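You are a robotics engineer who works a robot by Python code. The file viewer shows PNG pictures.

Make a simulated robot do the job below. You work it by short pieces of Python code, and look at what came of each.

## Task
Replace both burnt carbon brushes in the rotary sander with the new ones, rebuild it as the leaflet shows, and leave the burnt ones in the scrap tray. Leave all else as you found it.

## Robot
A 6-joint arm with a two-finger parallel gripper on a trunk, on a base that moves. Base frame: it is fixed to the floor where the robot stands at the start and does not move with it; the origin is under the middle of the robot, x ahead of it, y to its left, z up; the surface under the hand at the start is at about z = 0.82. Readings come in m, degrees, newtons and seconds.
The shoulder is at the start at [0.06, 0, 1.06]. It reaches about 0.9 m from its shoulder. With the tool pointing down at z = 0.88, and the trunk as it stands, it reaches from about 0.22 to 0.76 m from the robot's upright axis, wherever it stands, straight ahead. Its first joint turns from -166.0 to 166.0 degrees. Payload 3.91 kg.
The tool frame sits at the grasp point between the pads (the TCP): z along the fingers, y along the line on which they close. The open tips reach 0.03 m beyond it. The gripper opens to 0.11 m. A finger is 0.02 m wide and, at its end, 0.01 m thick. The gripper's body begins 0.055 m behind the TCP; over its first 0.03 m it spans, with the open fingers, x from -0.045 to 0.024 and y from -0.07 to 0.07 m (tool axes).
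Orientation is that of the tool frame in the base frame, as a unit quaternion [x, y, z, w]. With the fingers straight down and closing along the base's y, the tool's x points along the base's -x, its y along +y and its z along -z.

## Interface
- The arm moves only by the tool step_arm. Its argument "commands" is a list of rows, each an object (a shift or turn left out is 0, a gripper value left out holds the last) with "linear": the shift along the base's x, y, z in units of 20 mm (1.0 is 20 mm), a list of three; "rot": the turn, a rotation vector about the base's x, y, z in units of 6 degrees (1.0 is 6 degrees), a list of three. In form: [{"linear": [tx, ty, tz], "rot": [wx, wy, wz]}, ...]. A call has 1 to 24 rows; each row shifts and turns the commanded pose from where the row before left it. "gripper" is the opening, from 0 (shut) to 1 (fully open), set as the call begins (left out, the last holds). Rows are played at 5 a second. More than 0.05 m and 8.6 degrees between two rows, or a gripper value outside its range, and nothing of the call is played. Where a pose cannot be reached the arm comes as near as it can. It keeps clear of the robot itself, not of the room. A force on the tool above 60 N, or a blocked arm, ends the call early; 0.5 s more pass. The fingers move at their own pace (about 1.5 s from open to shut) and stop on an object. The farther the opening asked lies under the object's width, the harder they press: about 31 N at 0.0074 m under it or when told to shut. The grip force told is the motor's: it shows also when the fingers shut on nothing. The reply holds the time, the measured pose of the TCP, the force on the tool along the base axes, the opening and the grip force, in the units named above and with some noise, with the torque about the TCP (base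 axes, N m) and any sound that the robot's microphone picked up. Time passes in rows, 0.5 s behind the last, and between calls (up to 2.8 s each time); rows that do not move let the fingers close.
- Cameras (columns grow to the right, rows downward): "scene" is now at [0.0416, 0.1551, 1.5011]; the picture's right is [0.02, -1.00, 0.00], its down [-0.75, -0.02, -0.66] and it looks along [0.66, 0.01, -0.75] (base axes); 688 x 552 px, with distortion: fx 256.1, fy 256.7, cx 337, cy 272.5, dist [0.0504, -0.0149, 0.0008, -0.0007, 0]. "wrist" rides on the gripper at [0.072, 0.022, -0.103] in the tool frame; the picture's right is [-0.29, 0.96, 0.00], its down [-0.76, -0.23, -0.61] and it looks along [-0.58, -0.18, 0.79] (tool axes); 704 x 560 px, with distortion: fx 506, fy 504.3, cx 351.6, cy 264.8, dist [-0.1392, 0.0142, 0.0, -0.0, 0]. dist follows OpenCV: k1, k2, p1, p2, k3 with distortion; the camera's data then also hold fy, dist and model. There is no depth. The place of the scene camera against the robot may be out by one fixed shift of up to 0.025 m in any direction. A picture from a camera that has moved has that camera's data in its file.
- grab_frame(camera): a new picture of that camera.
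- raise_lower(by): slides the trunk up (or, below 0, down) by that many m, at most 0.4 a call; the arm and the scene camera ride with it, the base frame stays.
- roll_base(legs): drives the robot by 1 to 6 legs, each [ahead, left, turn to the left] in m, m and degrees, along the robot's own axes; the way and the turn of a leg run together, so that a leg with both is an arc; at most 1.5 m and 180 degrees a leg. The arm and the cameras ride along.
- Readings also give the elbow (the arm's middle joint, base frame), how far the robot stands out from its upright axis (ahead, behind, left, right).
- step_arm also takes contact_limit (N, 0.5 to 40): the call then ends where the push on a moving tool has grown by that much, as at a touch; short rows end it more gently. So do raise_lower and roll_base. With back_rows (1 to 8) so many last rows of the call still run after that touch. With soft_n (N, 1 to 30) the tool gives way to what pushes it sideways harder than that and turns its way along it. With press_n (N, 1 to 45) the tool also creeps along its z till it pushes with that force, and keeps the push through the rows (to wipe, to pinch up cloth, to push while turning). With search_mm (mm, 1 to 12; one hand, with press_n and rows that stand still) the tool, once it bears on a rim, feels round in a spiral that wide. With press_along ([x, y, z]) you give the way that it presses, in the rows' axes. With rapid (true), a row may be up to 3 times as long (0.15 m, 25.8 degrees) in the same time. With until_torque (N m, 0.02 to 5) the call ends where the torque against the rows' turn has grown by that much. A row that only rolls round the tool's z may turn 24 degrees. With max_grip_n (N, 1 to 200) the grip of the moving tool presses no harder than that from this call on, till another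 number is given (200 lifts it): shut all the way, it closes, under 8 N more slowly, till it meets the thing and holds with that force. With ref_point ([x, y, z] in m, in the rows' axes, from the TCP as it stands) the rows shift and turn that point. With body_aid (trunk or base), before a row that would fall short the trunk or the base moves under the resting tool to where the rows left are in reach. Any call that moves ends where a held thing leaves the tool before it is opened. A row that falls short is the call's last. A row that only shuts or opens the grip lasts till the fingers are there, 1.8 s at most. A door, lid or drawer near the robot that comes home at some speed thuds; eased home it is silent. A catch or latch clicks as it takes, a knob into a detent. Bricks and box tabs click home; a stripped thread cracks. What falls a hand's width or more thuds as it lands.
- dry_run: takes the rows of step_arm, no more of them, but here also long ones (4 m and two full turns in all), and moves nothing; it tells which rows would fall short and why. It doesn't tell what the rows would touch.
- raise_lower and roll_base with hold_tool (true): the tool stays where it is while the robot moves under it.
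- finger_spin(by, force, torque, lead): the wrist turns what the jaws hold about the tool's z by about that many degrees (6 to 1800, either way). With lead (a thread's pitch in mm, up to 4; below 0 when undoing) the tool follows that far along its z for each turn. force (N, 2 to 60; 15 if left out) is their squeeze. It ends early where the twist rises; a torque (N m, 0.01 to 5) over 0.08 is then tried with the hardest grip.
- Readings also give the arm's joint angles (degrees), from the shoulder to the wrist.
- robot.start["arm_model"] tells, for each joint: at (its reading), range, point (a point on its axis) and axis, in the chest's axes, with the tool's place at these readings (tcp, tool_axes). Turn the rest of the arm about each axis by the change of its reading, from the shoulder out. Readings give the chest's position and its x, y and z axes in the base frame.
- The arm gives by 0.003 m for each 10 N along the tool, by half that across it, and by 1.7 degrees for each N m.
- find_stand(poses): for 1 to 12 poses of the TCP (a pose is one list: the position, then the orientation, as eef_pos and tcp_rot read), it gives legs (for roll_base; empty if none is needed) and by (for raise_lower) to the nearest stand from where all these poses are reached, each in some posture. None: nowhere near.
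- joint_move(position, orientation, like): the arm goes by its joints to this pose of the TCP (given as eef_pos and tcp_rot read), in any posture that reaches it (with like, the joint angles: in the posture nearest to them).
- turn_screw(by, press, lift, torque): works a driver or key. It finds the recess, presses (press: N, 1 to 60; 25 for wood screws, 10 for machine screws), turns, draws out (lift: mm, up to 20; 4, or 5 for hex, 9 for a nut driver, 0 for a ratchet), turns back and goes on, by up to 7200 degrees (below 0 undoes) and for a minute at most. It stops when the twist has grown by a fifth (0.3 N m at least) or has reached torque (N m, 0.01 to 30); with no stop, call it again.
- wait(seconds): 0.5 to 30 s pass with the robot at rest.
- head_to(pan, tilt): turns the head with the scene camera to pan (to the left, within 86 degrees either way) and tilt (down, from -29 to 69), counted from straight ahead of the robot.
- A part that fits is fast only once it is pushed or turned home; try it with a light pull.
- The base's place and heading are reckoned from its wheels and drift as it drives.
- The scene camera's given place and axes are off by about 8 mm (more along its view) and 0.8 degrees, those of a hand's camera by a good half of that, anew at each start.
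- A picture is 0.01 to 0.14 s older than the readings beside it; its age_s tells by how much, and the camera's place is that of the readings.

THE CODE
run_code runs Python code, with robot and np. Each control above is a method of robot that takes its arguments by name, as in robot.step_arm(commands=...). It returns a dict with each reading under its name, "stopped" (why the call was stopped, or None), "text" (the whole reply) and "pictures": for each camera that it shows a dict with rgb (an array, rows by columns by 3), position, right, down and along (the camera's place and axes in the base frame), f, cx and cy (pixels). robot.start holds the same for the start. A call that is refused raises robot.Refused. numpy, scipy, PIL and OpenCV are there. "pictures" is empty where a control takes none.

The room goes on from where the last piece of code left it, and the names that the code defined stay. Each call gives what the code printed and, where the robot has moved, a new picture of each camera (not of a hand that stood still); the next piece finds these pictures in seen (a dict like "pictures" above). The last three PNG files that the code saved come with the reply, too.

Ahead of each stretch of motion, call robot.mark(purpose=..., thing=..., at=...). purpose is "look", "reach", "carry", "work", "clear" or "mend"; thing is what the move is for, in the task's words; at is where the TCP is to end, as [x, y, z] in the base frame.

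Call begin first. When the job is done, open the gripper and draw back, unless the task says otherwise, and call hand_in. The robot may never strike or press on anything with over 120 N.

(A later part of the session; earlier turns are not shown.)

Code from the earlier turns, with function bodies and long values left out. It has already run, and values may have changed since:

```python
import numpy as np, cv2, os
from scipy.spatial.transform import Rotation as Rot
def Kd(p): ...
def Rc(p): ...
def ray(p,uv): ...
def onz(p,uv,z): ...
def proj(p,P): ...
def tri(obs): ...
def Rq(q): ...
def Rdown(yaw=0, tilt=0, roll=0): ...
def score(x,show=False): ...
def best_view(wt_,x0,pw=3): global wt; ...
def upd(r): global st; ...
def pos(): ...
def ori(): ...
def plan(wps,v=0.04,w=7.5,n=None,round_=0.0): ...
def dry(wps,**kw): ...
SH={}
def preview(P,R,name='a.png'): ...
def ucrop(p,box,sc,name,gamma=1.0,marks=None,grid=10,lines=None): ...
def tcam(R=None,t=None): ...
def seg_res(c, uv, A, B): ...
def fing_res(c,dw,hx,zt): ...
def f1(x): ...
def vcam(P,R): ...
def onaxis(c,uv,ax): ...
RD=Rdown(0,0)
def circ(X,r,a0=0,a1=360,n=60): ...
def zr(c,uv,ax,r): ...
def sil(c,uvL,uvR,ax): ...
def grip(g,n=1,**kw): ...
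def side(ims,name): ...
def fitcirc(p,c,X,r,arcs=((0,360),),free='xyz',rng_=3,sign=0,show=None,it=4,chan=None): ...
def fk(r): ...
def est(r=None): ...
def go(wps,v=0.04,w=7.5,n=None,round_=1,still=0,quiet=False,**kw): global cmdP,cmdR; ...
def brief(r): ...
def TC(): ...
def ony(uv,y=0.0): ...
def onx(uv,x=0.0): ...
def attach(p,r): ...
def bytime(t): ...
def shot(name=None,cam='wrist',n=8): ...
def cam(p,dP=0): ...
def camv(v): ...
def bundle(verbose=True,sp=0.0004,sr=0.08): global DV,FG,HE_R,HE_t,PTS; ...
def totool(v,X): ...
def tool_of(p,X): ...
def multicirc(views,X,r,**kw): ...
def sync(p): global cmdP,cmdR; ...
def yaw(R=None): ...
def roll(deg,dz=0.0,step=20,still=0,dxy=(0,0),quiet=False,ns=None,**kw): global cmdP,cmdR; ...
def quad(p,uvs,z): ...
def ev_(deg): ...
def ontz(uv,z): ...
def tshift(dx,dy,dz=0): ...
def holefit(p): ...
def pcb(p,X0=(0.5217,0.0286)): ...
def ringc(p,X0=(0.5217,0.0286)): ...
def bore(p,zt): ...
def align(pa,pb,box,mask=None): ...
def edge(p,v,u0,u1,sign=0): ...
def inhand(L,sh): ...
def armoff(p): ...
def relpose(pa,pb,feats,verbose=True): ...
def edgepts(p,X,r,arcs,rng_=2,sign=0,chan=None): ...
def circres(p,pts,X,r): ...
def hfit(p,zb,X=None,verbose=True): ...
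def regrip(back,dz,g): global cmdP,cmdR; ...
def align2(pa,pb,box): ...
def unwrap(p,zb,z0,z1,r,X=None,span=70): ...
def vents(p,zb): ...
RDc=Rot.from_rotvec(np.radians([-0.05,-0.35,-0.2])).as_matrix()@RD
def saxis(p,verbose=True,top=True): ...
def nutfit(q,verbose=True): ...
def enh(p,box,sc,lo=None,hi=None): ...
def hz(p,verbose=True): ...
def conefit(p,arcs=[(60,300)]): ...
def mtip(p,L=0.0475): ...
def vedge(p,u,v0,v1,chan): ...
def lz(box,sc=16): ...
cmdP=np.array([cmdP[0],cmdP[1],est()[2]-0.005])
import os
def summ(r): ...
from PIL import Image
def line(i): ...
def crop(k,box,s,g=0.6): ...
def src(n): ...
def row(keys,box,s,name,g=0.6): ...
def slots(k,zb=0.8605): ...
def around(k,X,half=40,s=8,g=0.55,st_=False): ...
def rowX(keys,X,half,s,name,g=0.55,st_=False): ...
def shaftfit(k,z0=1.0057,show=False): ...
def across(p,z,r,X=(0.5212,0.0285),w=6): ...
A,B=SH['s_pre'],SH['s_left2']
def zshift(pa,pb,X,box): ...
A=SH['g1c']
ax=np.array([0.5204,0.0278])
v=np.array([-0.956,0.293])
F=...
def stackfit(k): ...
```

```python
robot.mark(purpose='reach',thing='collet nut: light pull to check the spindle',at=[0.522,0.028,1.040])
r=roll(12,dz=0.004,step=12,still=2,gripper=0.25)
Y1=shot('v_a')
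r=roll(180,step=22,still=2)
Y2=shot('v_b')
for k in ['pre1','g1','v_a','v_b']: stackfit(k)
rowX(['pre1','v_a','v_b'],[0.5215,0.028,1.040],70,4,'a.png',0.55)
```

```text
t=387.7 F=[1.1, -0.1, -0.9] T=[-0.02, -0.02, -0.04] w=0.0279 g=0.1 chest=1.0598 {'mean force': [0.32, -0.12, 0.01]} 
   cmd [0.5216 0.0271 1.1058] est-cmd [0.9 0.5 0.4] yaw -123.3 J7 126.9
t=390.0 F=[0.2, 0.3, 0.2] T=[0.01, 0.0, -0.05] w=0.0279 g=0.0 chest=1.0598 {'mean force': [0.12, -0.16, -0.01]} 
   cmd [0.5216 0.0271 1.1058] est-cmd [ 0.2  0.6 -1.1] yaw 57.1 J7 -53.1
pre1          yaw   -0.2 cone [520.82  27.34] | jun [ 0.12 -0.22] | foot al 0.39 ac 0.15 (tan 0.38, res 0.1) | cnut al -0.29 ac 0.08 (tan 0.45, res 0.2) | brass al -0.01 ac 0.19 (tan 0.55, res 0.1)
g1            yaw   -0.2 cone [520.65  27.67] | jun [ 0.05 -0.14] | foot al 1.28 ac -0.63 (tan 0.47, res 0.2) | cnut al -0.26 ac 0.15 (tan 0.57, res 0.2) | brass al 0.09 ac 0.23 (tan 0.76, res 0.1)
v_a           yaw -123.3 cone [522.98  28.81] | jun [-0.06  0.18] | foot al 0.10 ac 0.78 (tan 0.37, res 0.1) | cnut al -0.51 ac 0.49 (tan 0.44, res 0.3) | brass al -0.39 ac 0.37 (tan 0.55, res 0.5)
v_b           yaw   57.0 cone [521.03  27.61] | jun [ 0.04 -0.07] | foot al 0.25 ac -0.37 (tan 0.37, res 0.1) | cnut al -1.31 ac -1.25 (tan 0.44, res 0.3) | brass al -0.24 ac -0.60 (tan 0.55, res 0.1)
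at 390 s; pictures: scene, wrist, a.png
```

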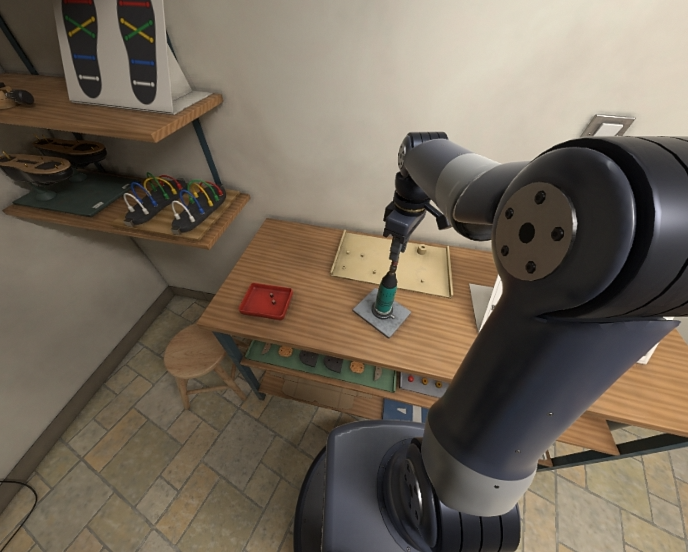

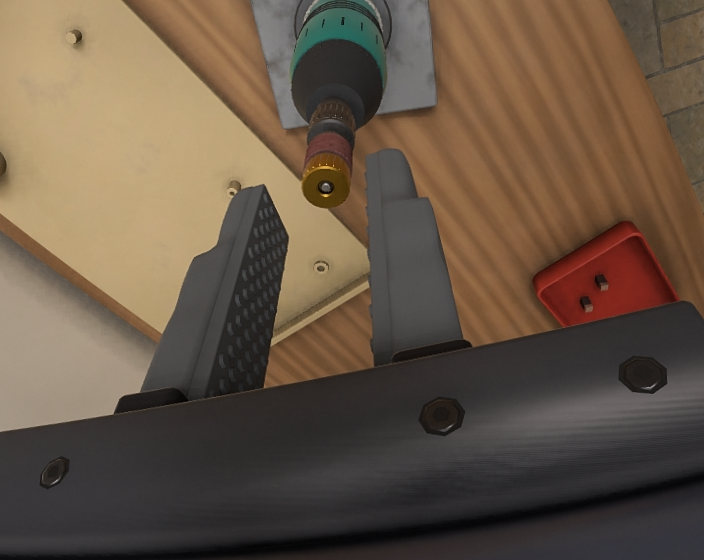

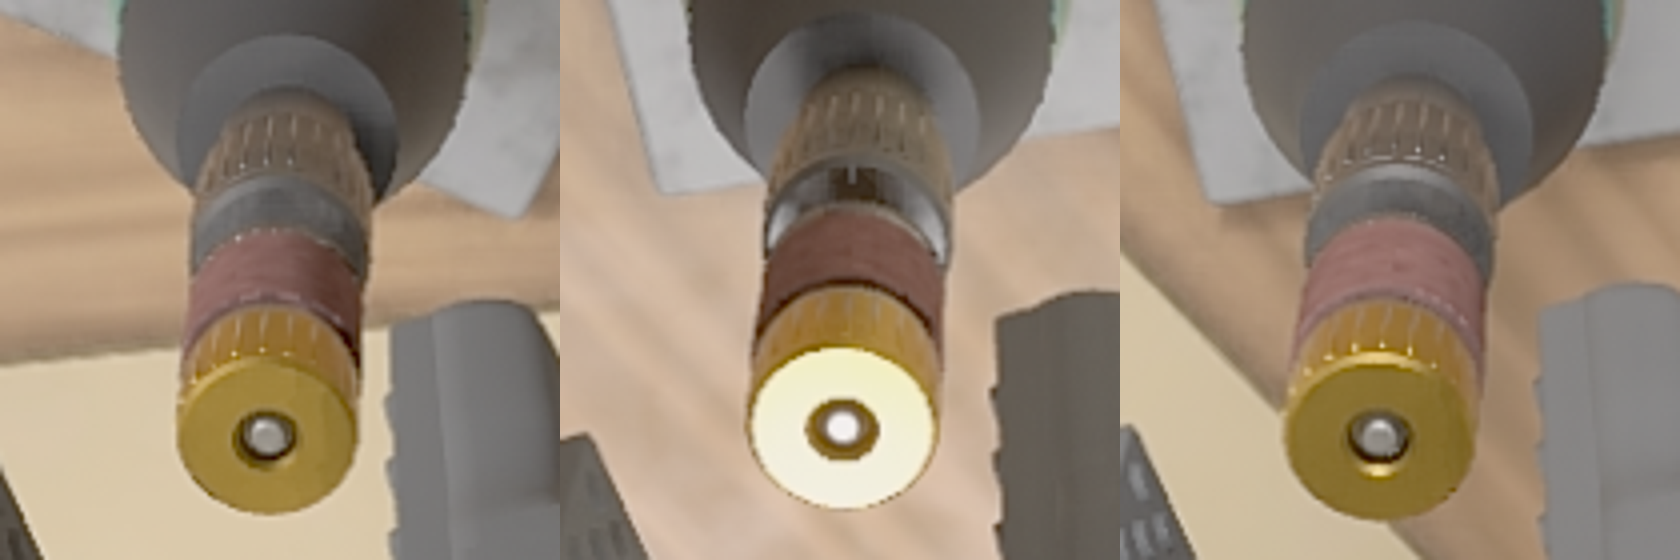

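```python
def feat(k,show=None):
    p=SH[k]; c=cam(p); yw=yaw(p['estR'])
    best=None
    for dx in (-0.001,0,0.001):
      for dy in (-0.001,0,0.001):
        t=fitcirc(p,c,(0.5212+dx,0.0284+dy,1.0057),0.01162,[(100+yw,240+yw)],'xy',rng_=4)
        if best is None or t[1]<best[1]: best=t
    C=fitcirc(p,c,best[0][:3],0.01162,[(80+yw,250+yw)],'xy',rng_=2)[0][:2]
    v=C-c['position'][:2]; D=np.linalg.norm(v); v/=D; n=np.array([-v[1],v[0]])
    out={}; L=[proj(c,circ([*C,1.0057],0.01162,80+yw,250+yw))]
    def add(nm,z,r_,arc,free='xy',X=None,**kw):
        f=fitcirc(p,c,np.r_[C if X is None else X,z],r_,[(arc[0]+yw,arc[1]+yw)],free,**kw); d=f[0][:2]-C
        out[nm]=(d@v*1e3,d@n*1e3,D/(c['position'][2]-z),f[0][3]*1e3,f[1]); L.append(proj(c,circ(f[0][:3],f[0][3],arc[0]+yw,arc[1]+yw))); return f[0][:2]
    add('jun',0.9688,0.0203,(95,235),chan=[-1,1,0],rng_=5)
    X=add('pin',1.0692,0.0012,(0,360),'xyr',rng_=3,sign=-1)
    add('brassfar',1.0688,0.0072,(255,430),X=X,rng_=2.5)
    add('sleeve_bot',1.0462,0.0076,(105,220),X=X,rng_=4,chan=[-1,0.6,0.4])
    add('brass_bot',1.0605,0.0072,(105,220),X=X,rng_=4,chan=[0,-1,1])
    if show: ucrop(p,tuple(int(x) for x in (*(proj(c,np.r_[C,1.04]).reshape(-1)[:2]-[45,70]),*(proj(c,np.r_[C,1.04]).reshape(-1)[:2]+[45,85]))),6,show,0.55,lines=L)
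    print(k,round(yw),' | '.join('%s %.2f %.2f (tan %.2f r %.2f res %.1f)'%(a,*b) for a,b in out.items()))
    return out
o=[feat(k,s) for k,s in [('pre1','t0.png'),('g1',None),('v_a','t1.png'),('v_b','t2.png'),('top_hov',None),('cn_free_m162',None)]]
side([Image.open('t%d.png'%i) for i in range(3)],'a.png')
for i in range(3): os.remove('t%d.png'%i)
for nm in o[0]:
    m=(o[2][nm][0]+o[3][nm][0])/2; print(nm,'dz mm',round((m-o[0][nm][0])/o[0][nm][2],2))
```

```text
pre1 0 jun 0.13 -0.21 (tan 0.32 r 20.30 res 0.1) | pin -0.03 0.21 (tan 0.55 r 1.37 res 0.2) | brassfar 0.14 0.19 (tan 0.55 r 7.20 res 0.1) | sleeve_bot -0.04 0.10 (tan 0.48 r 7.60 res 0.2) | brass_bot 0.10 0.26 (tan 0.52 r 7.20 res 0.1)
g1 0 jun 0.05 -0.16 (tan 0.38 r 20.30 res 0.1) | pin 0.05 0.19 (tan 0.76 r 1.37 res 0.2) | brassfar 0.32 0.23 (tan 0.76 r 7.20 res 0.1) | sleeve_bot 0.31 -0.17 (tan 0.62 r 7.60 res 0.3) | brass_bot 0.20 0.27 (tan 0.70 r 7.20 res 0.2)
v_a -123 jun -0.05 0.17 (tan 0.31 r 20.30 res 0.2) | pin -0.32 0.77 (tan 0.55 r 1.14 res 0.1) | brassfar -0.54 0.68 (tan 0.55 r 7.20 res 0.4) | sleeve_bot -0.12 0.51 (tan 0.47 r 7.60 res 0.3) | brass_bot -0.31 0.78 (tan 0.52 r 7.20 res 0.2)
v_b 57 jun 0.02 -0.08 (tan 0.31 r 20.30 res 0.1) | pin -0.31 -0.61 (tan 0.55 r 1.33 res 0.2) | brassfar -0.17 -0.61 (tan 0.55 r 7.20 res 0.1) | sleeve_bot -0.38 -0.61 (tan 0.47 r 7.60 res 0.0) | brass_bot -0.07 -0.59 (tan 0.52 r 7.20 res 0.1)
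top_hov -135 jun -0.02 0.06 (tan 0.31 r 20.30 res 0.2) | pin 0.11 0.32 (tan 0.55 r 1.14 res 0.0) | brassfar -0.09 0.37 (tan 0.55 r 7.20 res 0.2) | sleeve_bot 0.26 0.33 (tan 0.47 r 7.60 res 0.2) | brass_bot 0.05 0.24 (tan 0.51 r 7.20 res 0.1)
cn_free_m162 -162 jun -0.06 -0.08 (tan 0.43 r 20.30 res 0.2) | pin -0.65 0.48 (tan 1.03 r 1.27 res 0.1) | brassfar -0.38 0.46 (tan 1.02 r 7.20 res 0.2) | sleeve_bot -1.58 0.36 (tan 0.78 r 7.60 res 0.1) | brass_bot -0.21 0.40 (tan 0.92 r 7.20 res 0.2)
jun dz mm -0.44
pin dz mm -0.51
brassfar dz mm -0.9
sleeve_bot dz mm -0.43
brass_bot dz mm -0.56
at 390 s; pictures: a.png
```

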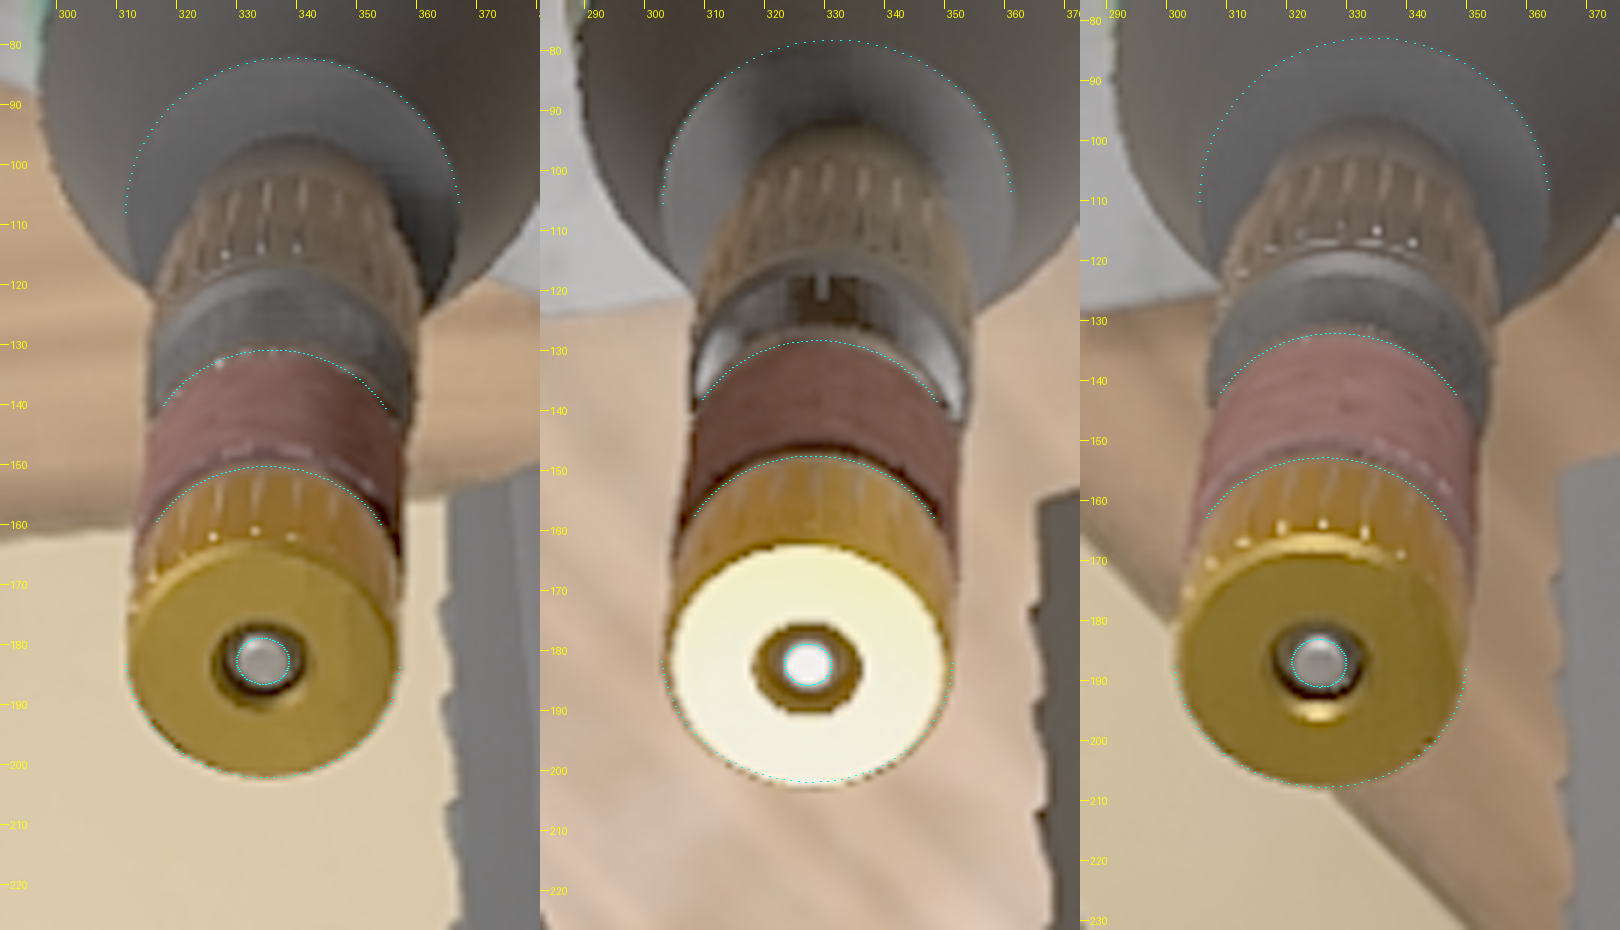

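```python
robot.mark(purpose='reach',thing='collet nut: light pull to check the spindle',at=[0.5225,0.028,1.046])
r=go([((0.5222,0.0278,1.075),Rdown(20,0)),((0.5224,0.028,1.046),RDc)],v=0.009,still=1)
Y3=shot('cn3_at'); stackfit('cn3_at')
r=grip(0.0)
Y4=shot('cn3_g')
robot.mark(purpose='work',thing='spindle: light pull',at=[0.5224,0.028,1.050])
r=go([(cmdP+[0,0,0.004],None)],n=2,still=4)
Y5=shot('cn3_pull')
side([ucrop(p,(250,100,400,360),3,None,0.6,grid=20) for p in [Y3,Y4,Y5]],'a.png')
```

```text
t=392.6 F=[0.8, 0.2, 0.2] T=[-0.01, -0.01, 0.04] w=0.0279 g=0.1 chest=1.0598  
   cmd [0.5224 0.028  1.046 ] est-cmd mm [ 0.4 -0.4 -0.7] deg [-0.07  0.12  0.43]
cn3_at        yaw    0.1 cone [521.38  27.85] | jun [ 0.21 -0.08] | foot al 0.53 ac -0.17 (tan 0.55, res 0.1) | cnut al -0.30 ac -0.28 (tan 0.71, res 0.2) | brass al -0.57 ac -0.36 (tan 1.03, res 0.4)
t=393.4 F=[0.6, 0.2, 1.7] T=[-0.01, 0.04, -0.01] w=0.016 g=30.7 chest=1.0599 {'mean force': [0.43, -0.09, 0.25]} 
t=394.7 F=[0.4, 0.1, -0.1] T=[0.02, 0.02, 0.01] w=0.016 g=31.0 chest=1.0598 {'mean force': [0.03, 0.04, -0.82]} 
   cmd [0.5224 0.028  1.05  ] est-cmd mm [ 0.9  0.  -0.9] deg [-0.18  0.24  0.43]
at 395 s; pictures: scene, wrist, a.png
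```

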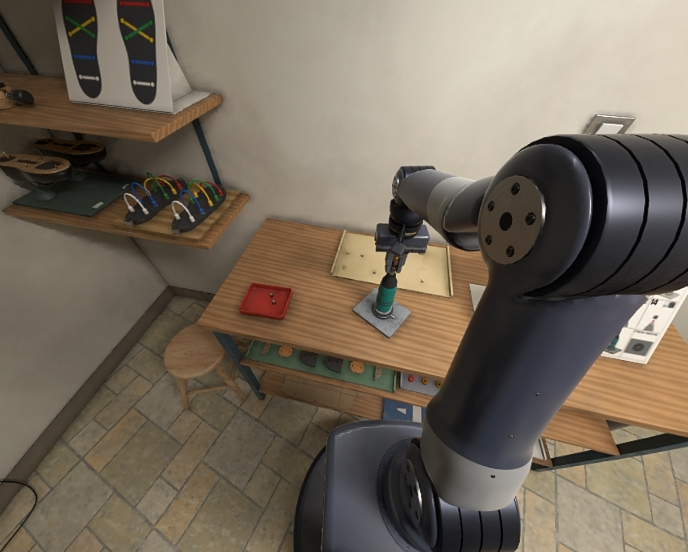

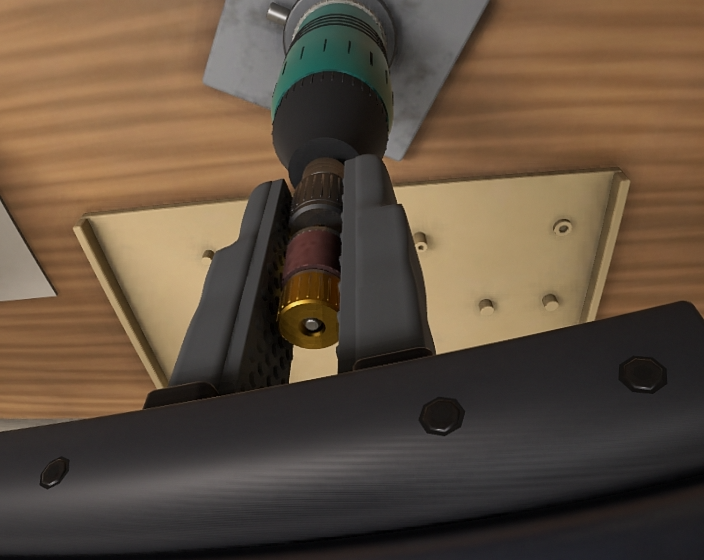

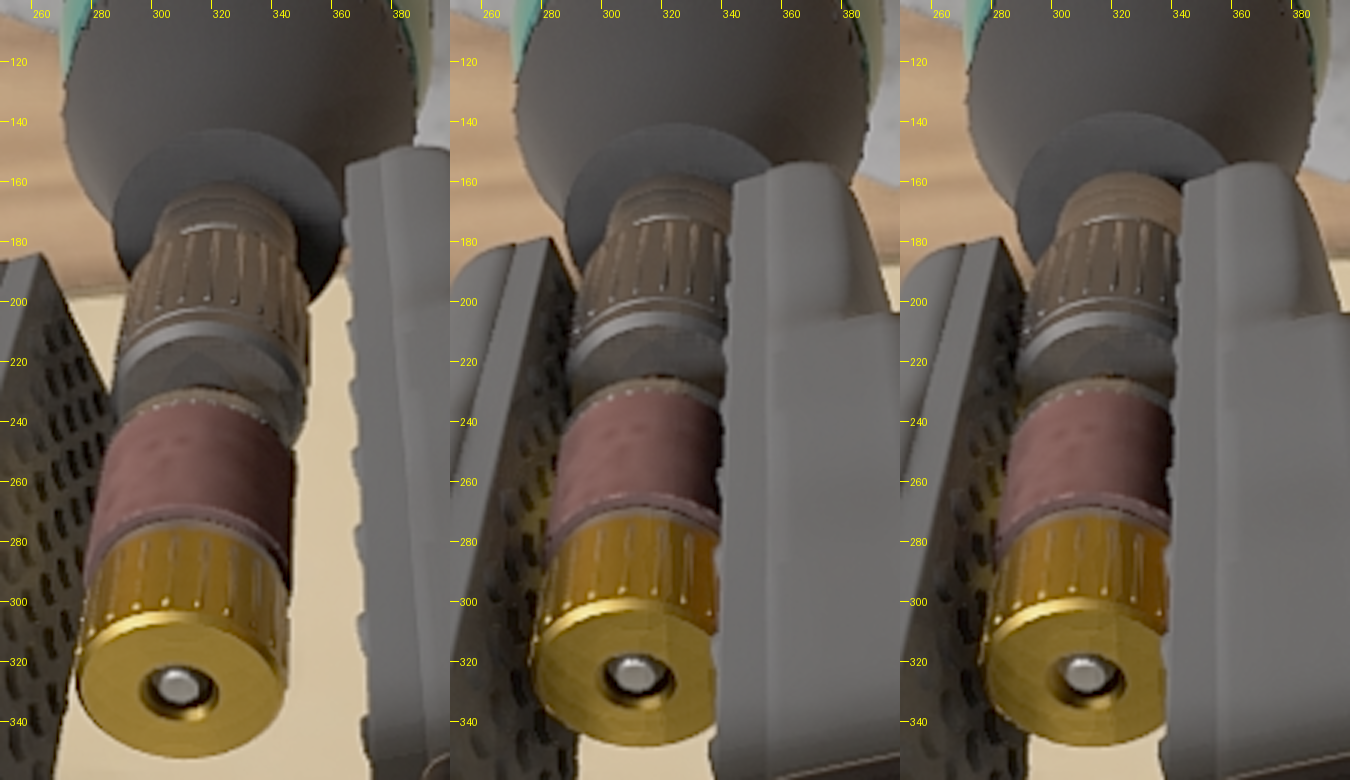

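```python
robot.mark(purpose='mend',thing='armature: press home with the rim of the spindle',at=[0.5222,0.0335,1.055])
r=go([((0.5222,0.028,1.0595),RDc),((0.5220,0.0335,1.0595),RDc)],v=0.005,round_=0,still=1,contact_limit=6)
Y6=shot('ar_hov')
if not r['stopped']:
    r=go([((0.5220,0.0335,1.0490),RDc)],n=6,still=3)
    Y7=shot('ar_press')
    side([ucrop(p,(270,110,380,230),6,None,0.5,grid=10) for p in [Y6,Y7]],'a.png')
```

```text
t=396.3 F=[0.1, -0.1, -0.3] T=[0.0, 0.01, 0.02] w=0.016 g=31.2 chest=1.0598  
   cmd [0.522  0.0335 1.0595] est-cmd mm [ 0.7  0.5 -1.1] deg [-0.18  0.12  0.43]
t=398.2 F=[-1.0, -0.3, 14.7] T=[-0.1, 0.04, 0.0] w=0.016 g=31.0 chest=1.0596 {'mean force': [0.25, -0.14, 14.01]} 
   cmd [0.522  0.0335 1.049 ] est-cmd mm [ 0.3 -0.5  5.1] deg [-0.18  0.01  0.31]
at 398 s; pictures: scene, wrist, a.png
```

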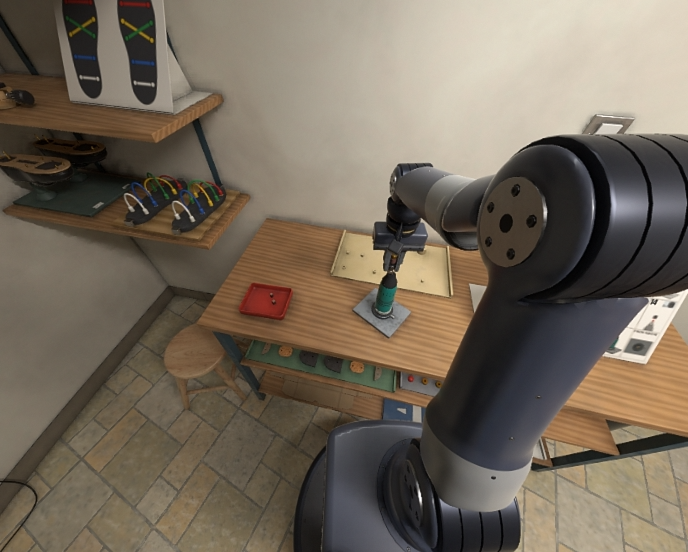

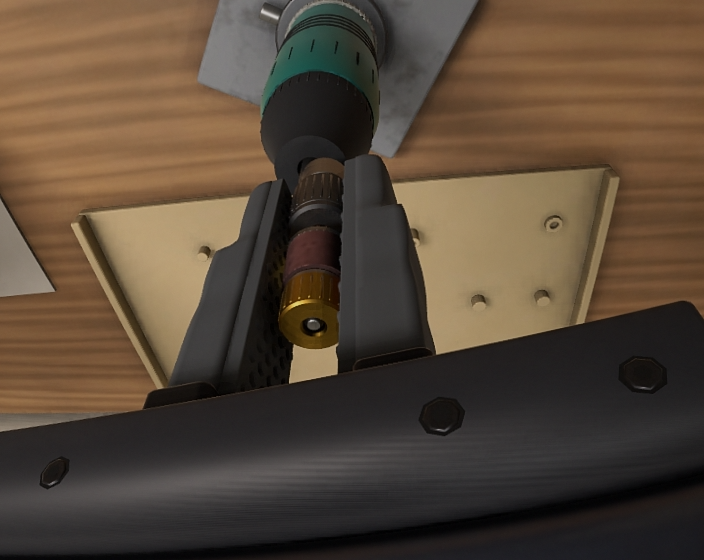

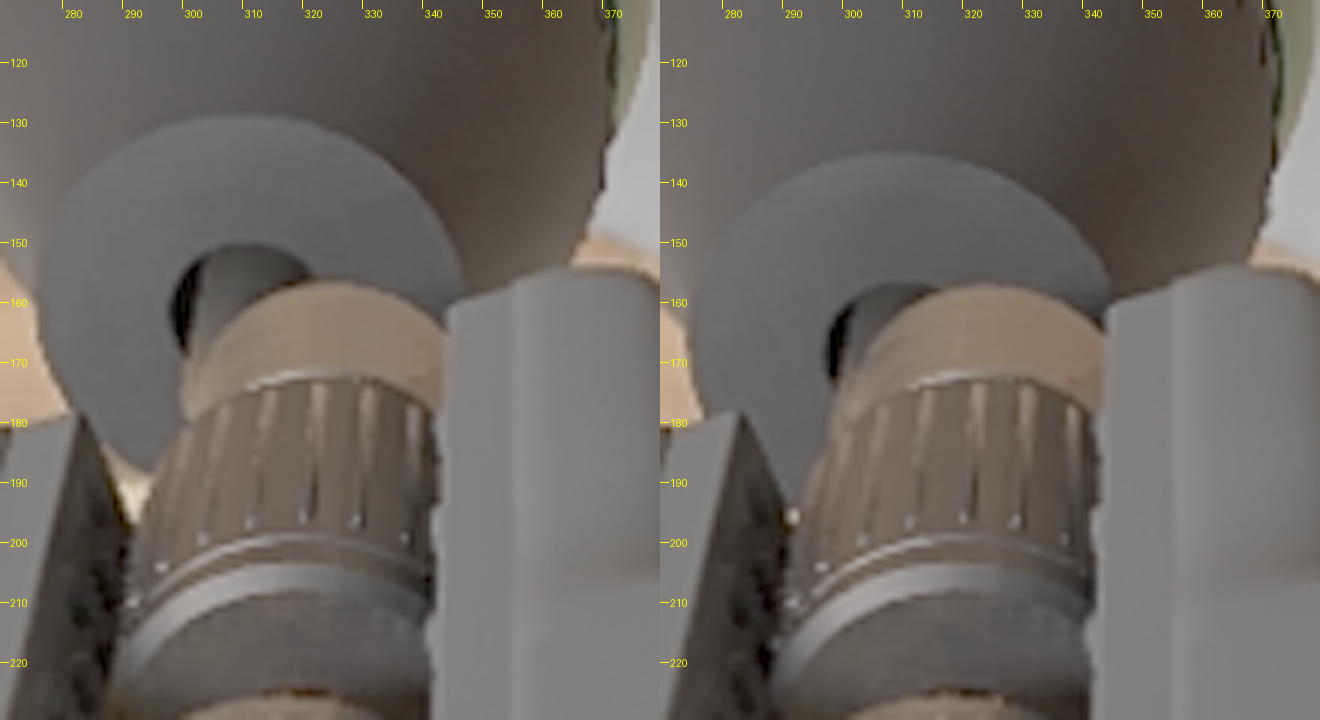

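```python
r=go([((0.5220,0.0335,1.0465),RDc)],n=2,still=2)
Y8=shot('ar_press2')
for nm,box in dict(pin=(300,312,325,338),cone=(290,128,330,145)).items(): print(nm,align(Y7,Y8,box))
print(r['text'])
```

```text
t=399.1 F=[0.7, -0.7, 18.3] T=[-0.12, 0.03, -0.05] w=0.016 g=30.5 chest=1.0597 {'mean force': [0.13, 0.26, 19.3]} 
   cmd [0.522  0.0335 1.0465] est-cmd mm [ 0.5 -0.1  7.6] deg [-0.29 -0.11  0.31]
pin (array([1.07, 0.28]), np.float64(0.98))
cone (array([-0.88, -0.11]), np.float64(0.99))
time: 399.1
eef_pos: [0.5228, 0.0332, 1.0537]
tcp_rot: [-0.001, 1.0, -0.003, 0.004]
ft_force: [0.7, -0.7, 18.3]
mean force: [0.13, 0.26, 19.3]
ft_torque: [-0.12, 0.03, -0.05]
width: 0.016
grasp_force: 30.5
joint angles: [-4.7, 23.8, 0.0, 86.7, -0.4, 69.1, 4.8]
elbow: [0.2186, 0.0107, 1.4047]
joints allow a turn about the tool's z of: [160.0, -170.0]
trunk travel left (down, up): [-0.5, 0.09]
robot x, y, heading: [0.0385, -0.0006, -0.1]
stands out: [0.528, 0.296, 0.296, 0.296]
chest position: [0.0388, -0.0002, 1.0597]
chest axes: [[1.0, 0.0005, 0.0003], [-0.0005, 1.0, -0.0005], [-0.0003, 0.0005, 1.0]]
head pan, tilt: [1.2, 48.9]
at 399 s; pictures: scene, wrist
```

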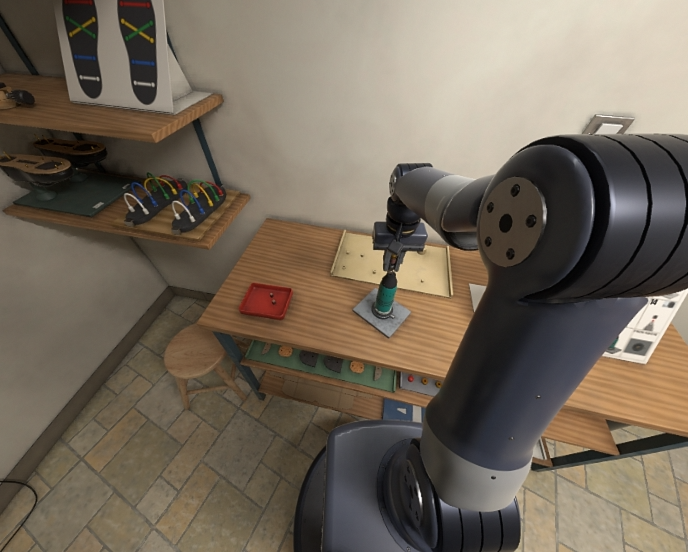

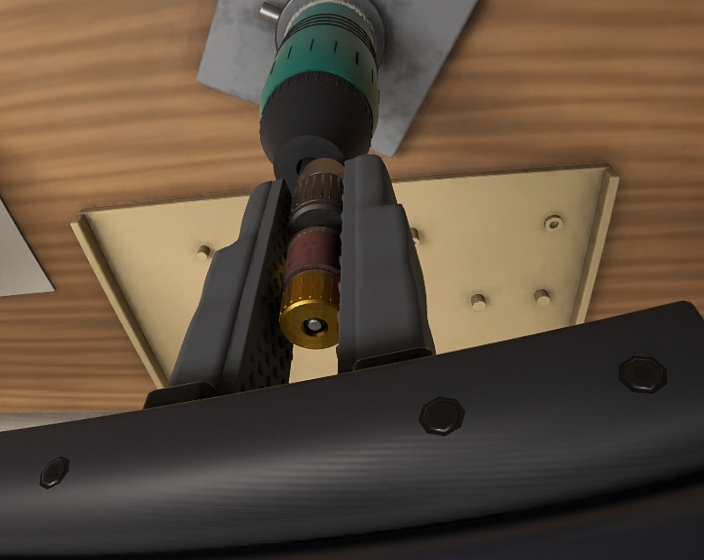

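```python
row(['cn_g','cn_re_g','cn_tw1','cn_tw2','cn_tw3'],(295,135,350,215),6,'a.png',0.5)
row(['cn_up','sp_hov5','cn3_pull','ar_hov'],(295,145,350,215),7,'b.png',0.5)
for k in ['cn_g','cn_re_g','cn_tw1','cn_tw2','cn_tw3']: print(k,SH[k]['estP'].round(4),SH[k]['width'])
```

```text
cn_g [0.5197 0.0289 1.0473] 0.0159
cn_re_g [0.5231 0.0274 1.0472] 0.016
cn_tw1 [0.5226 0.0279 1.0471] 0.016
cn_tw2 [0.5228 0.0279 1.0476] 0.016
cn_tw3 [0.5233 0.0282 1.0461] 0.0154
at 399 s; pictures: a.png, b.png
```

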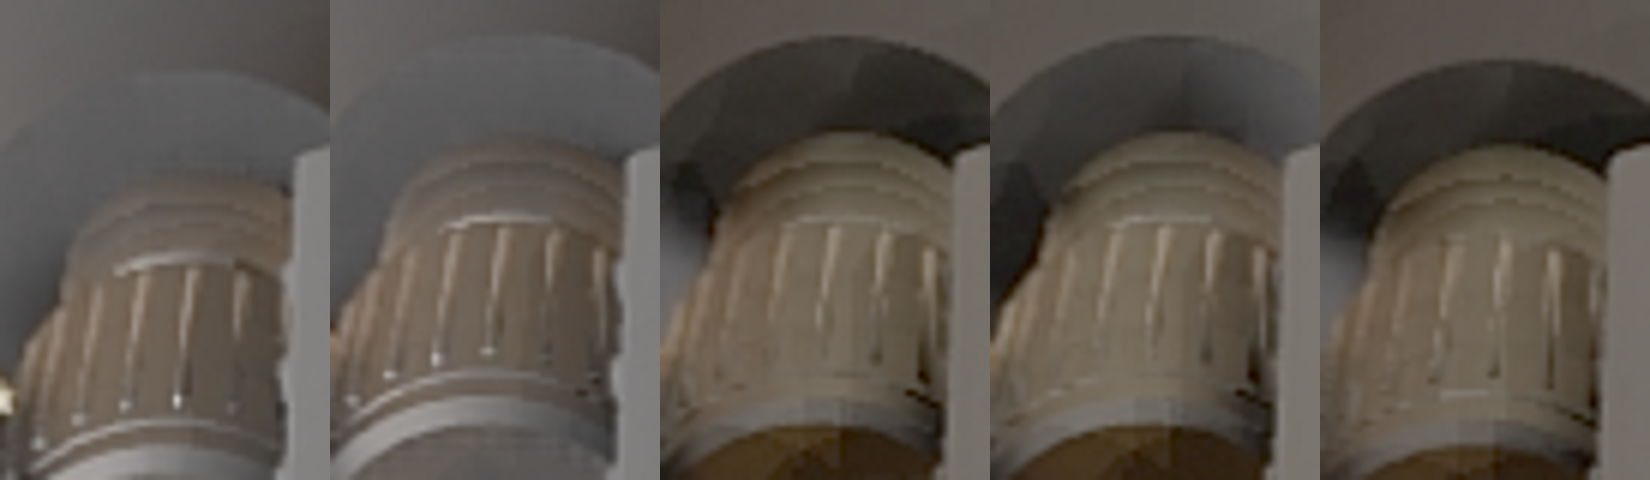

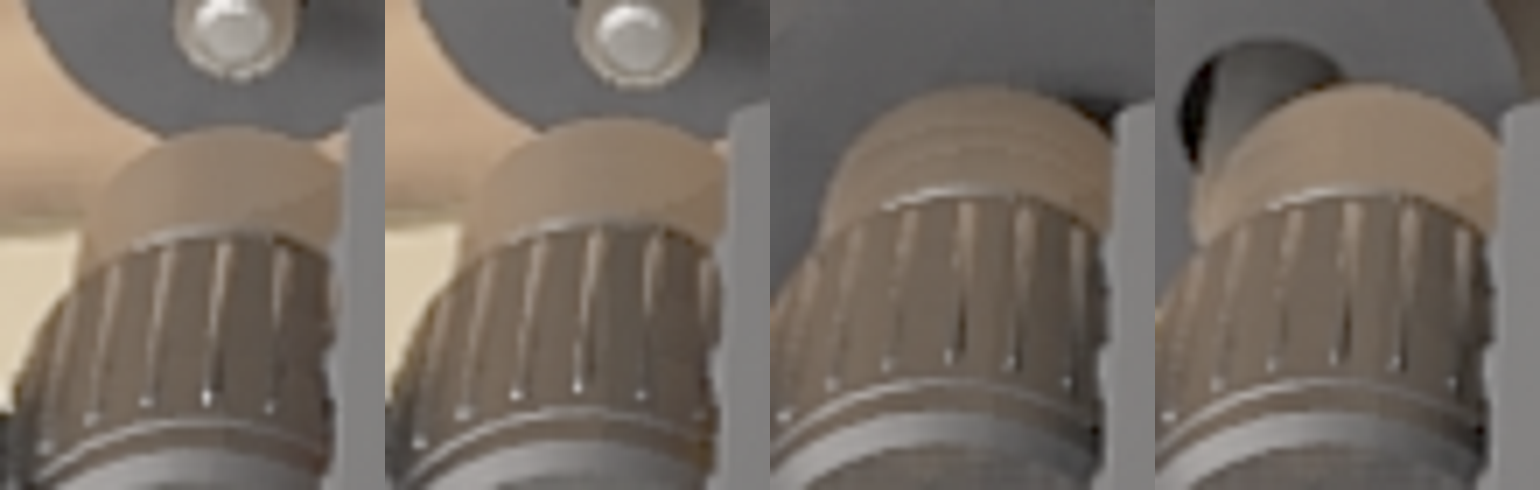

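```python
robot.mark(purpose='mend',thing='spindle: lift clear and line up on the shaft',at=[0.5222,0.028,1.078])
r=go([((0.5220,0.0335,1.060),RDc),((0.5222,0.0282,1.078),RDc)],v=0.007,still=1)
Y9=shot('sp_hov7'); shaftfit('sp_hov7')
def footfit(k,z,r_=0.007,free='xy',arc=(115,215)):
    p=SH[k]; c=cam(p); yw=yaw(p['estR'])
    X=p['estP']+p['estR']@np.array([0.0012,0.0002,0.039]); X[2]=z
    f=fitcirc(p,c,X,r_,[(arc[0]+yw,arc[1]+yw)],free,rng_=4,chan=[-1,0,1]); return f
for k in ['sp_hov7','ar_hov','cn_up','sp_hov5']:
    p=SH[k]; f=footfit(k,p['estP'][2]-0.0390,free='xyr',arc=(105,250)); print(k,(p['estR'].T@(f[0][:3]-p['estP'])*1e3).round(2),round(f[0][3]*1e3,2),f[1:],)
f=footfit('sp_hov7',Y9['estP'][2]-0.039,free='xyr',arc=(105,250))
ucrop(Y9,(280,100,370,230),8,'a.png',0.55,lines=[proj(cam(Y9),circ(f[0][:3],f[0][3],105,250))])
```

```text
t=400.6 F=[-0.2, 0.7, -0.3] T=[0.0, 0.01, -0.01] w=0.016 g=30.6 chest=1.0594  
   cmd [0.5222 0.0282 1.078 ] est-cmd mm [ 0.4 -0.1 -1. ] deg [-0.18  0.24  0.2 ]
sp_hov7   yaw   -0.0 cone [0.5215 0.0279] res 0.10 | hole off [ 0.11 -0.02] r 4.45 | shaft top: along 0.78 across -0.34 r 2.14 (tan 0.47)
sp_hov7 [ 0.68 -0.31 39.  ] 8.07 (0.12547995554308694, 22)
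ar_hov [ 1.34  0.11 39.  ] 7.5 (0.24285404827655227, 33)
cn_up [-1.46  0.21 39.  ] 8.29 (0.10171691626745819, 16)
sp_hov5 [-0.45  0.26 39.  ] 7.74 (0.09613410282570814, 18)
at 401 s; pictures: scene, wrist, a.png
```

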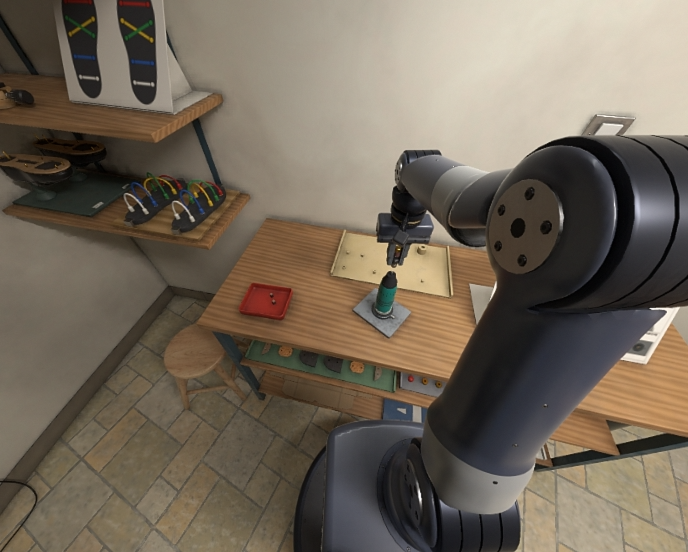

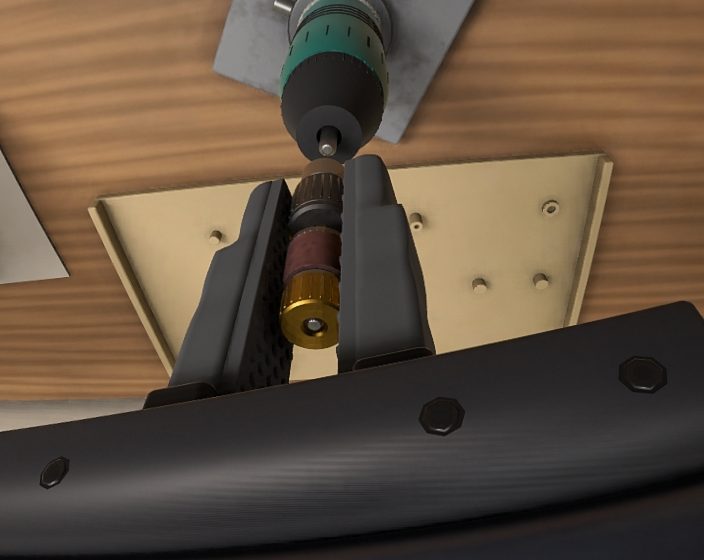

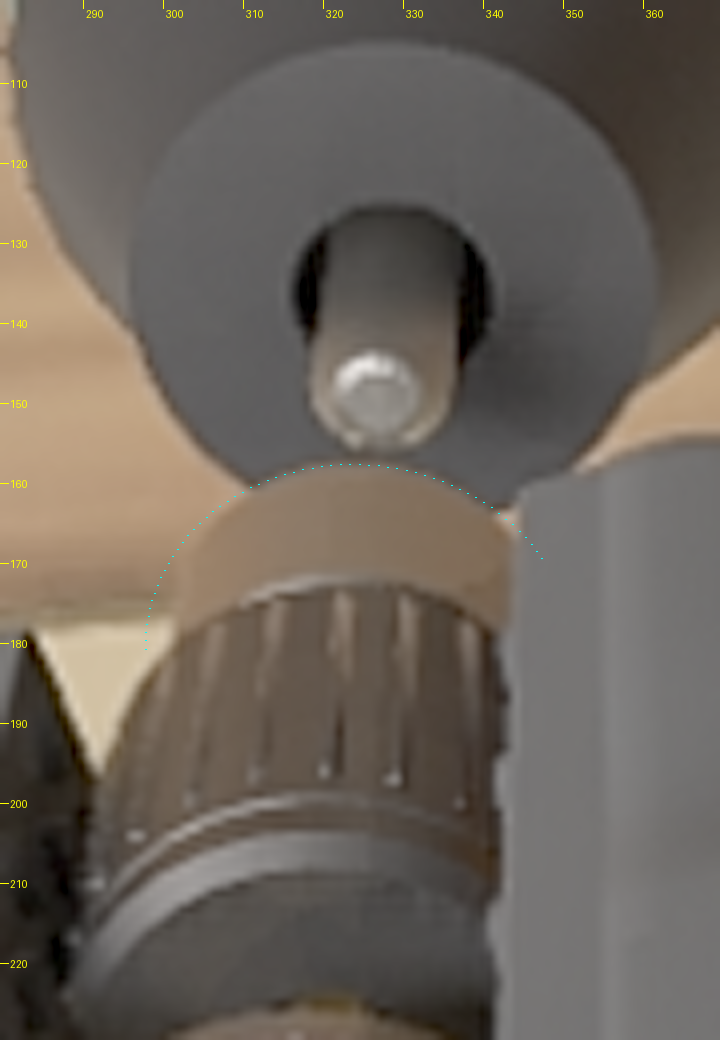

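```python
def ffit(k,z,r_,free,arc,X=None):
    p=SH[k]; c=cam(p); yw=yaw(p['estR'])
    if X is None: X=conefit(p,[(100+yw,240+yw)])[0]
    return fitcirc(p,c,np.r_[X,z],r_,[(arc[0]+yw,arc[1]+yw)],free,rng_=3,chan=[-1,0,1])
for k in ['cn3_at','v_b','g1','sp_rel3']:
    f=ffit(k,1.0069,0.007,'xyr',(85,245)); print(k,(f[0]*1e3).round(2),f[1:])
p=SH['cn3_g']; print('grip',p['estP'])
for k in ['ar_hov','ar_press','ar_press2','cn3_pull','sp_hov7']:
    p=SH[k]; c=cam(p)
    for r_ in (0.007,0.00725):
        X=p['estP']+p['estR']@np.array([0.0015,0.0003,0.0386])
        f=fitcirc(p,c,X,r_,[(125,225)],'xy',rng_=3,chan=[-1,0,1]); print(k,r_,(p['estR'].T@(f[0][:3]-p['estP'])*1e3).round(2),round(f[1],2),f[2],end='   ')
    print()
for k in ['cn3_at','cn3_g','cn3_pull']:
    p=SH[k]; c=cam(p); f=fitcirc(p,c,np.r_[conefit(p,[(110,230)])[0],1.0057],0.01162,[(110,250)],'xyz',rng_=2); print(k,p['estP'].round(4),(f[0]*1e3).round(2))
```

```text
cn3_at [ 521.84   27.45 1006.9     7.01] (0.15116531945928308, 40)
v_b [ 522.01   27.68 1006.9     7.21] (0.13293234635330575, 29)
g1 [ 520.86   27.71 1006.9     6.93] (0.10025989139955702, 40)
sp_rel3 [ 521.94   28.44 1006.9     6.95] (0.11221477766826943, 40)
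grip [0.5234 0.028  1.0455]
ar_hov 0.007 [ 2.    0.48 38.6 ] 0.1 25   ar_hov 0.00725 [ 1.72  0.44 38.6 ] 0.19 25   
ar_press 0.007 [ 1.96  0.3  38.6 ] 0.0 25   ar_press 0.00725 [ 1.68  0.27 38.6 ] 0.11 25   
ar_press2 0.007 [ 1.91  0.19 38.6 ] 0.01 25   ar_press2 0.00725 [ 1.64  0.16 38.6 ] 0.09 25   
cn3_pull 0.007 [ 1.96  0.47 38.6 ] 0.03 25   cn3_pull 0.00725 [ 1.68  0.43 38.6 ] 0.1 25   
sp_hov7 0.007 [ 1.91  0.13 38.6 ] 0.1 18   sp_hov7 0.00725 [ 1.67  0.04 38.6 ] 0.1 18   
cn3_at [0.523  0.0276 1.045 ] [ 520.76   28.17 1007.28   11.62]
cn3_g [0.5234 0.028  1.0455] [ 521.51   28.5  1005.82   11.62]
cn3_pull [0.5231 0.0279 1.049 ] [ 521.36   28.02 1006.02   11.62]
at 401 s; pictures: none, as the robot has not moved
```

```python
TF2=np.array([0.00195,0.00035,0.0386]); SO=np.array([0.00013,-0.00047])
def off(name):
    p=shot(name); c=cam(p)
    t=conefit(p,[(100,245)])[0]; ft=p['estP']+p['estR']@TF2
    tilt=np.degrees(Rot.from_matrix(p['estR']@RD.T).as_rotvec()).round(2)
    print('   est',p['estP'].round(4),'foot-shaft mm',((ft[:2]-t-SO)*1e3).round(2),'foot z',round(ft[2],4),'tilt',tilt)
    return p,ft[:2]-t-SO
robot.mark(purpose='carry',thing='spindle with collet nut and mandrel',at=[0.5235,0.0271,1.046])
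r=go([((0.5230,0.0271,1.064),RDc),((0.5230,0.0271,1.0565),RDc)],v=0.005,round_=0,still=1)
Y10,d=off('sp_hov8')
```

```text
t=402.2 F=[0.1, 0.3, -1.1] T=[-0.02, 0.0, 0.02] w=0.016 g=31.1 chest=1.0594  
   cmd [0.523  0.0271 1.0565] est-cmd mm [ 1.4 -0.9 -0.7] deg [-0.18  0.24  0.31]
   est [0.5244 0.0265 1.0557] foot-shaft mm [ 0.48 -0.43] foot z 1.0171 tilt [-0.19 -0.1   0.08]
at 402 s; pictures: scene, wrist
```

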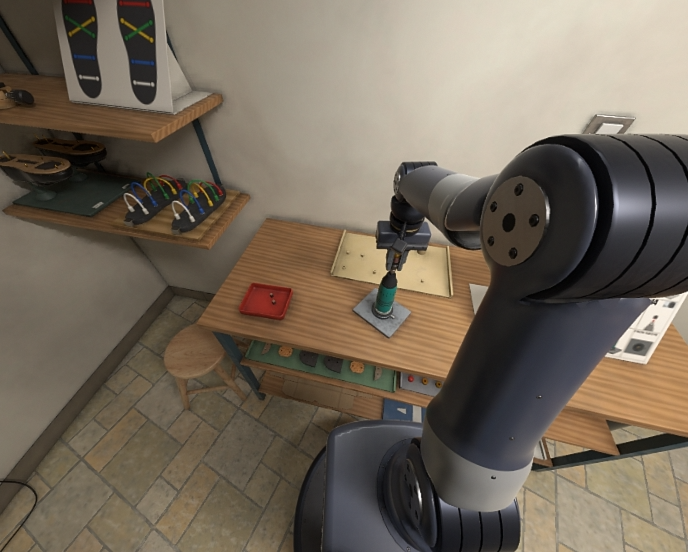

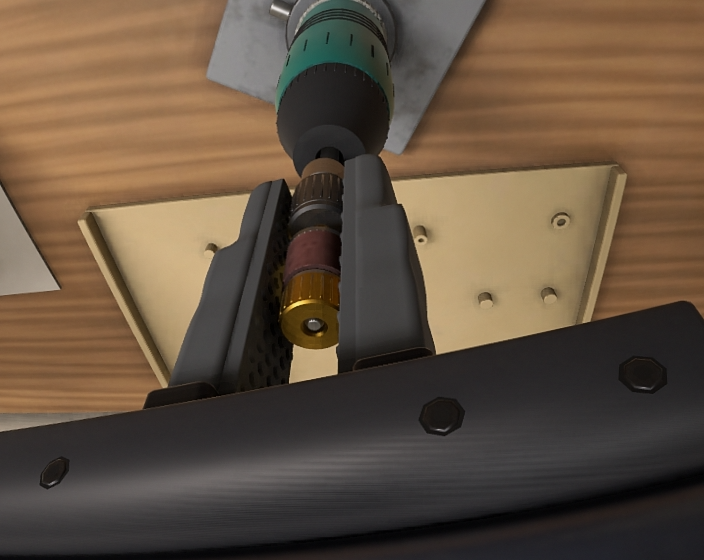

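```python
r=go([((0.5225,0.0276,1.0535),RDc)],n=2,still=1)
Y11,d=off('sp_hov9')
```

```text
t=402.9 F=[-0.8, 0.4, -1.0] T=[-0.02, -0.02, 0.01] w=0.016 g=30.8 chest=1.0594  
   cmd [0.5225 0.0276 1.0535] est-cmd mm [ 0.7  0.2 -0.4] deg [-0.18  0.35  0.31]
   est [0.5233 0.028  1.0531] foot-shaft mm [-0.13  0.19] foot z 1.0145 tilt [-0.19 -0.02  0.05]
at 403 s; pictures: scene, wrist
```

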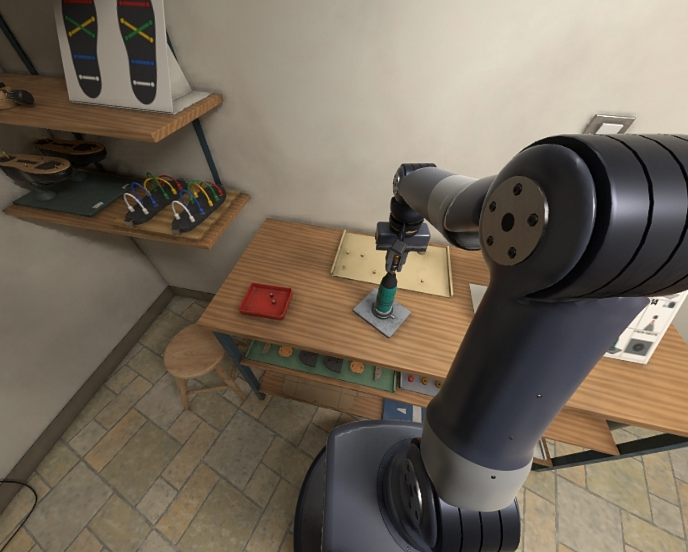

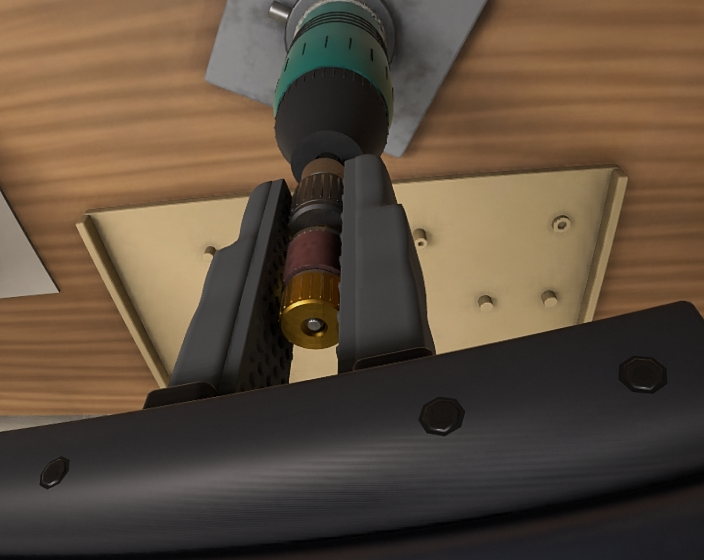

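```python
robot.mark(purpose='work',thing='spindle: press home',at=[0.5235,0.0273,1.0455])
r=go([((0.5225,0.0275,1.0485),RDc)],n=4,still=2)
Y12,d=off('sp_in3')
if not r.get('heard') and r['mean force'][2]<2:
    P=cmdP+np.r_[-np.clip(d,-0.0005,0.0005)*0.7,0]
    r=go([((P[0],P[1],1.0395),RDc)],n=7,still=3)
    Y13,d=off('sp_press5')
    print(r['text'])
```

```text
t=404.2 F=[0.5, 0.3, -0.6] T=[-0.03, -0.01, -0.03] w=0.016 g=30.6 chest=1.0594 {'mean force': [0.01, -0.24, -1.03]} 
   cmd [0.5225 0.0275 1.0485] est-cmd mm [ 1.1 -0.1 -1.2] deg [-0.18  0.35  0.31]
   est [0.5234 0.0274 1.0475] foot-shaft mm [-0.41 -0.08] foot z 1.0088 tilt [-0.19 -0.07  0.09]
t=406.3 F=[0.2, 0.3, 12.4] T=[-0.05, 0.0, -0.01] w=0.016 g=31.3 chest=1.0605 {'mean force': [-0.02, 0.16, 13.18]} 
   cmd [0.5228 0.0276 1.0395] est-cmd mm [0.5 0.8 6.2] deg [-0.07  0.12  0.31]
   est [0.5235 0.0282 1.0455] foot-shaft mm [-0.06  0.26] foot z 1.0069 tilt [-0.11 -0.3   0.08]
time: 406.3
eef_pos: [0.5234, 0.0284, 1.0459]
tcp_rot: [-0.001, 1.0, -0.001, 0.002]
ft_force: [0.2, 0.3, 12.4]
mean force: [-0.02, 0.16, 13.18]
ft_torque: [-0.05, 0.0, -0.01]
width: 0.016
grasp_force: 31.3
joint angles: [-3.7, 24.5, 0.0, 87.5, -0.1, 67.7, 3.8]
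elbow: [0.2206, 0.0089, 1.4015]
joints allow a turn about the tool's z of: [160.0, -170.0]
trunk travel left (down, up): [-0.5, 0.09]
robot x, y, heading: [0.0385, -0.0006, -0.1]
stands out: [0.529, 0.296, 0.296, 0.296]
chest position: [0.0394, 0.001, 1.0605]
chest axes: [[1.0, 0.0005, 0.0], [-0.0005, 1.0, -0.0005], [0.0, 0.0005, 1.0]]
head pan, tilt: [1.2, 48.9]
at 406 s; pictures: scene, wrist
```

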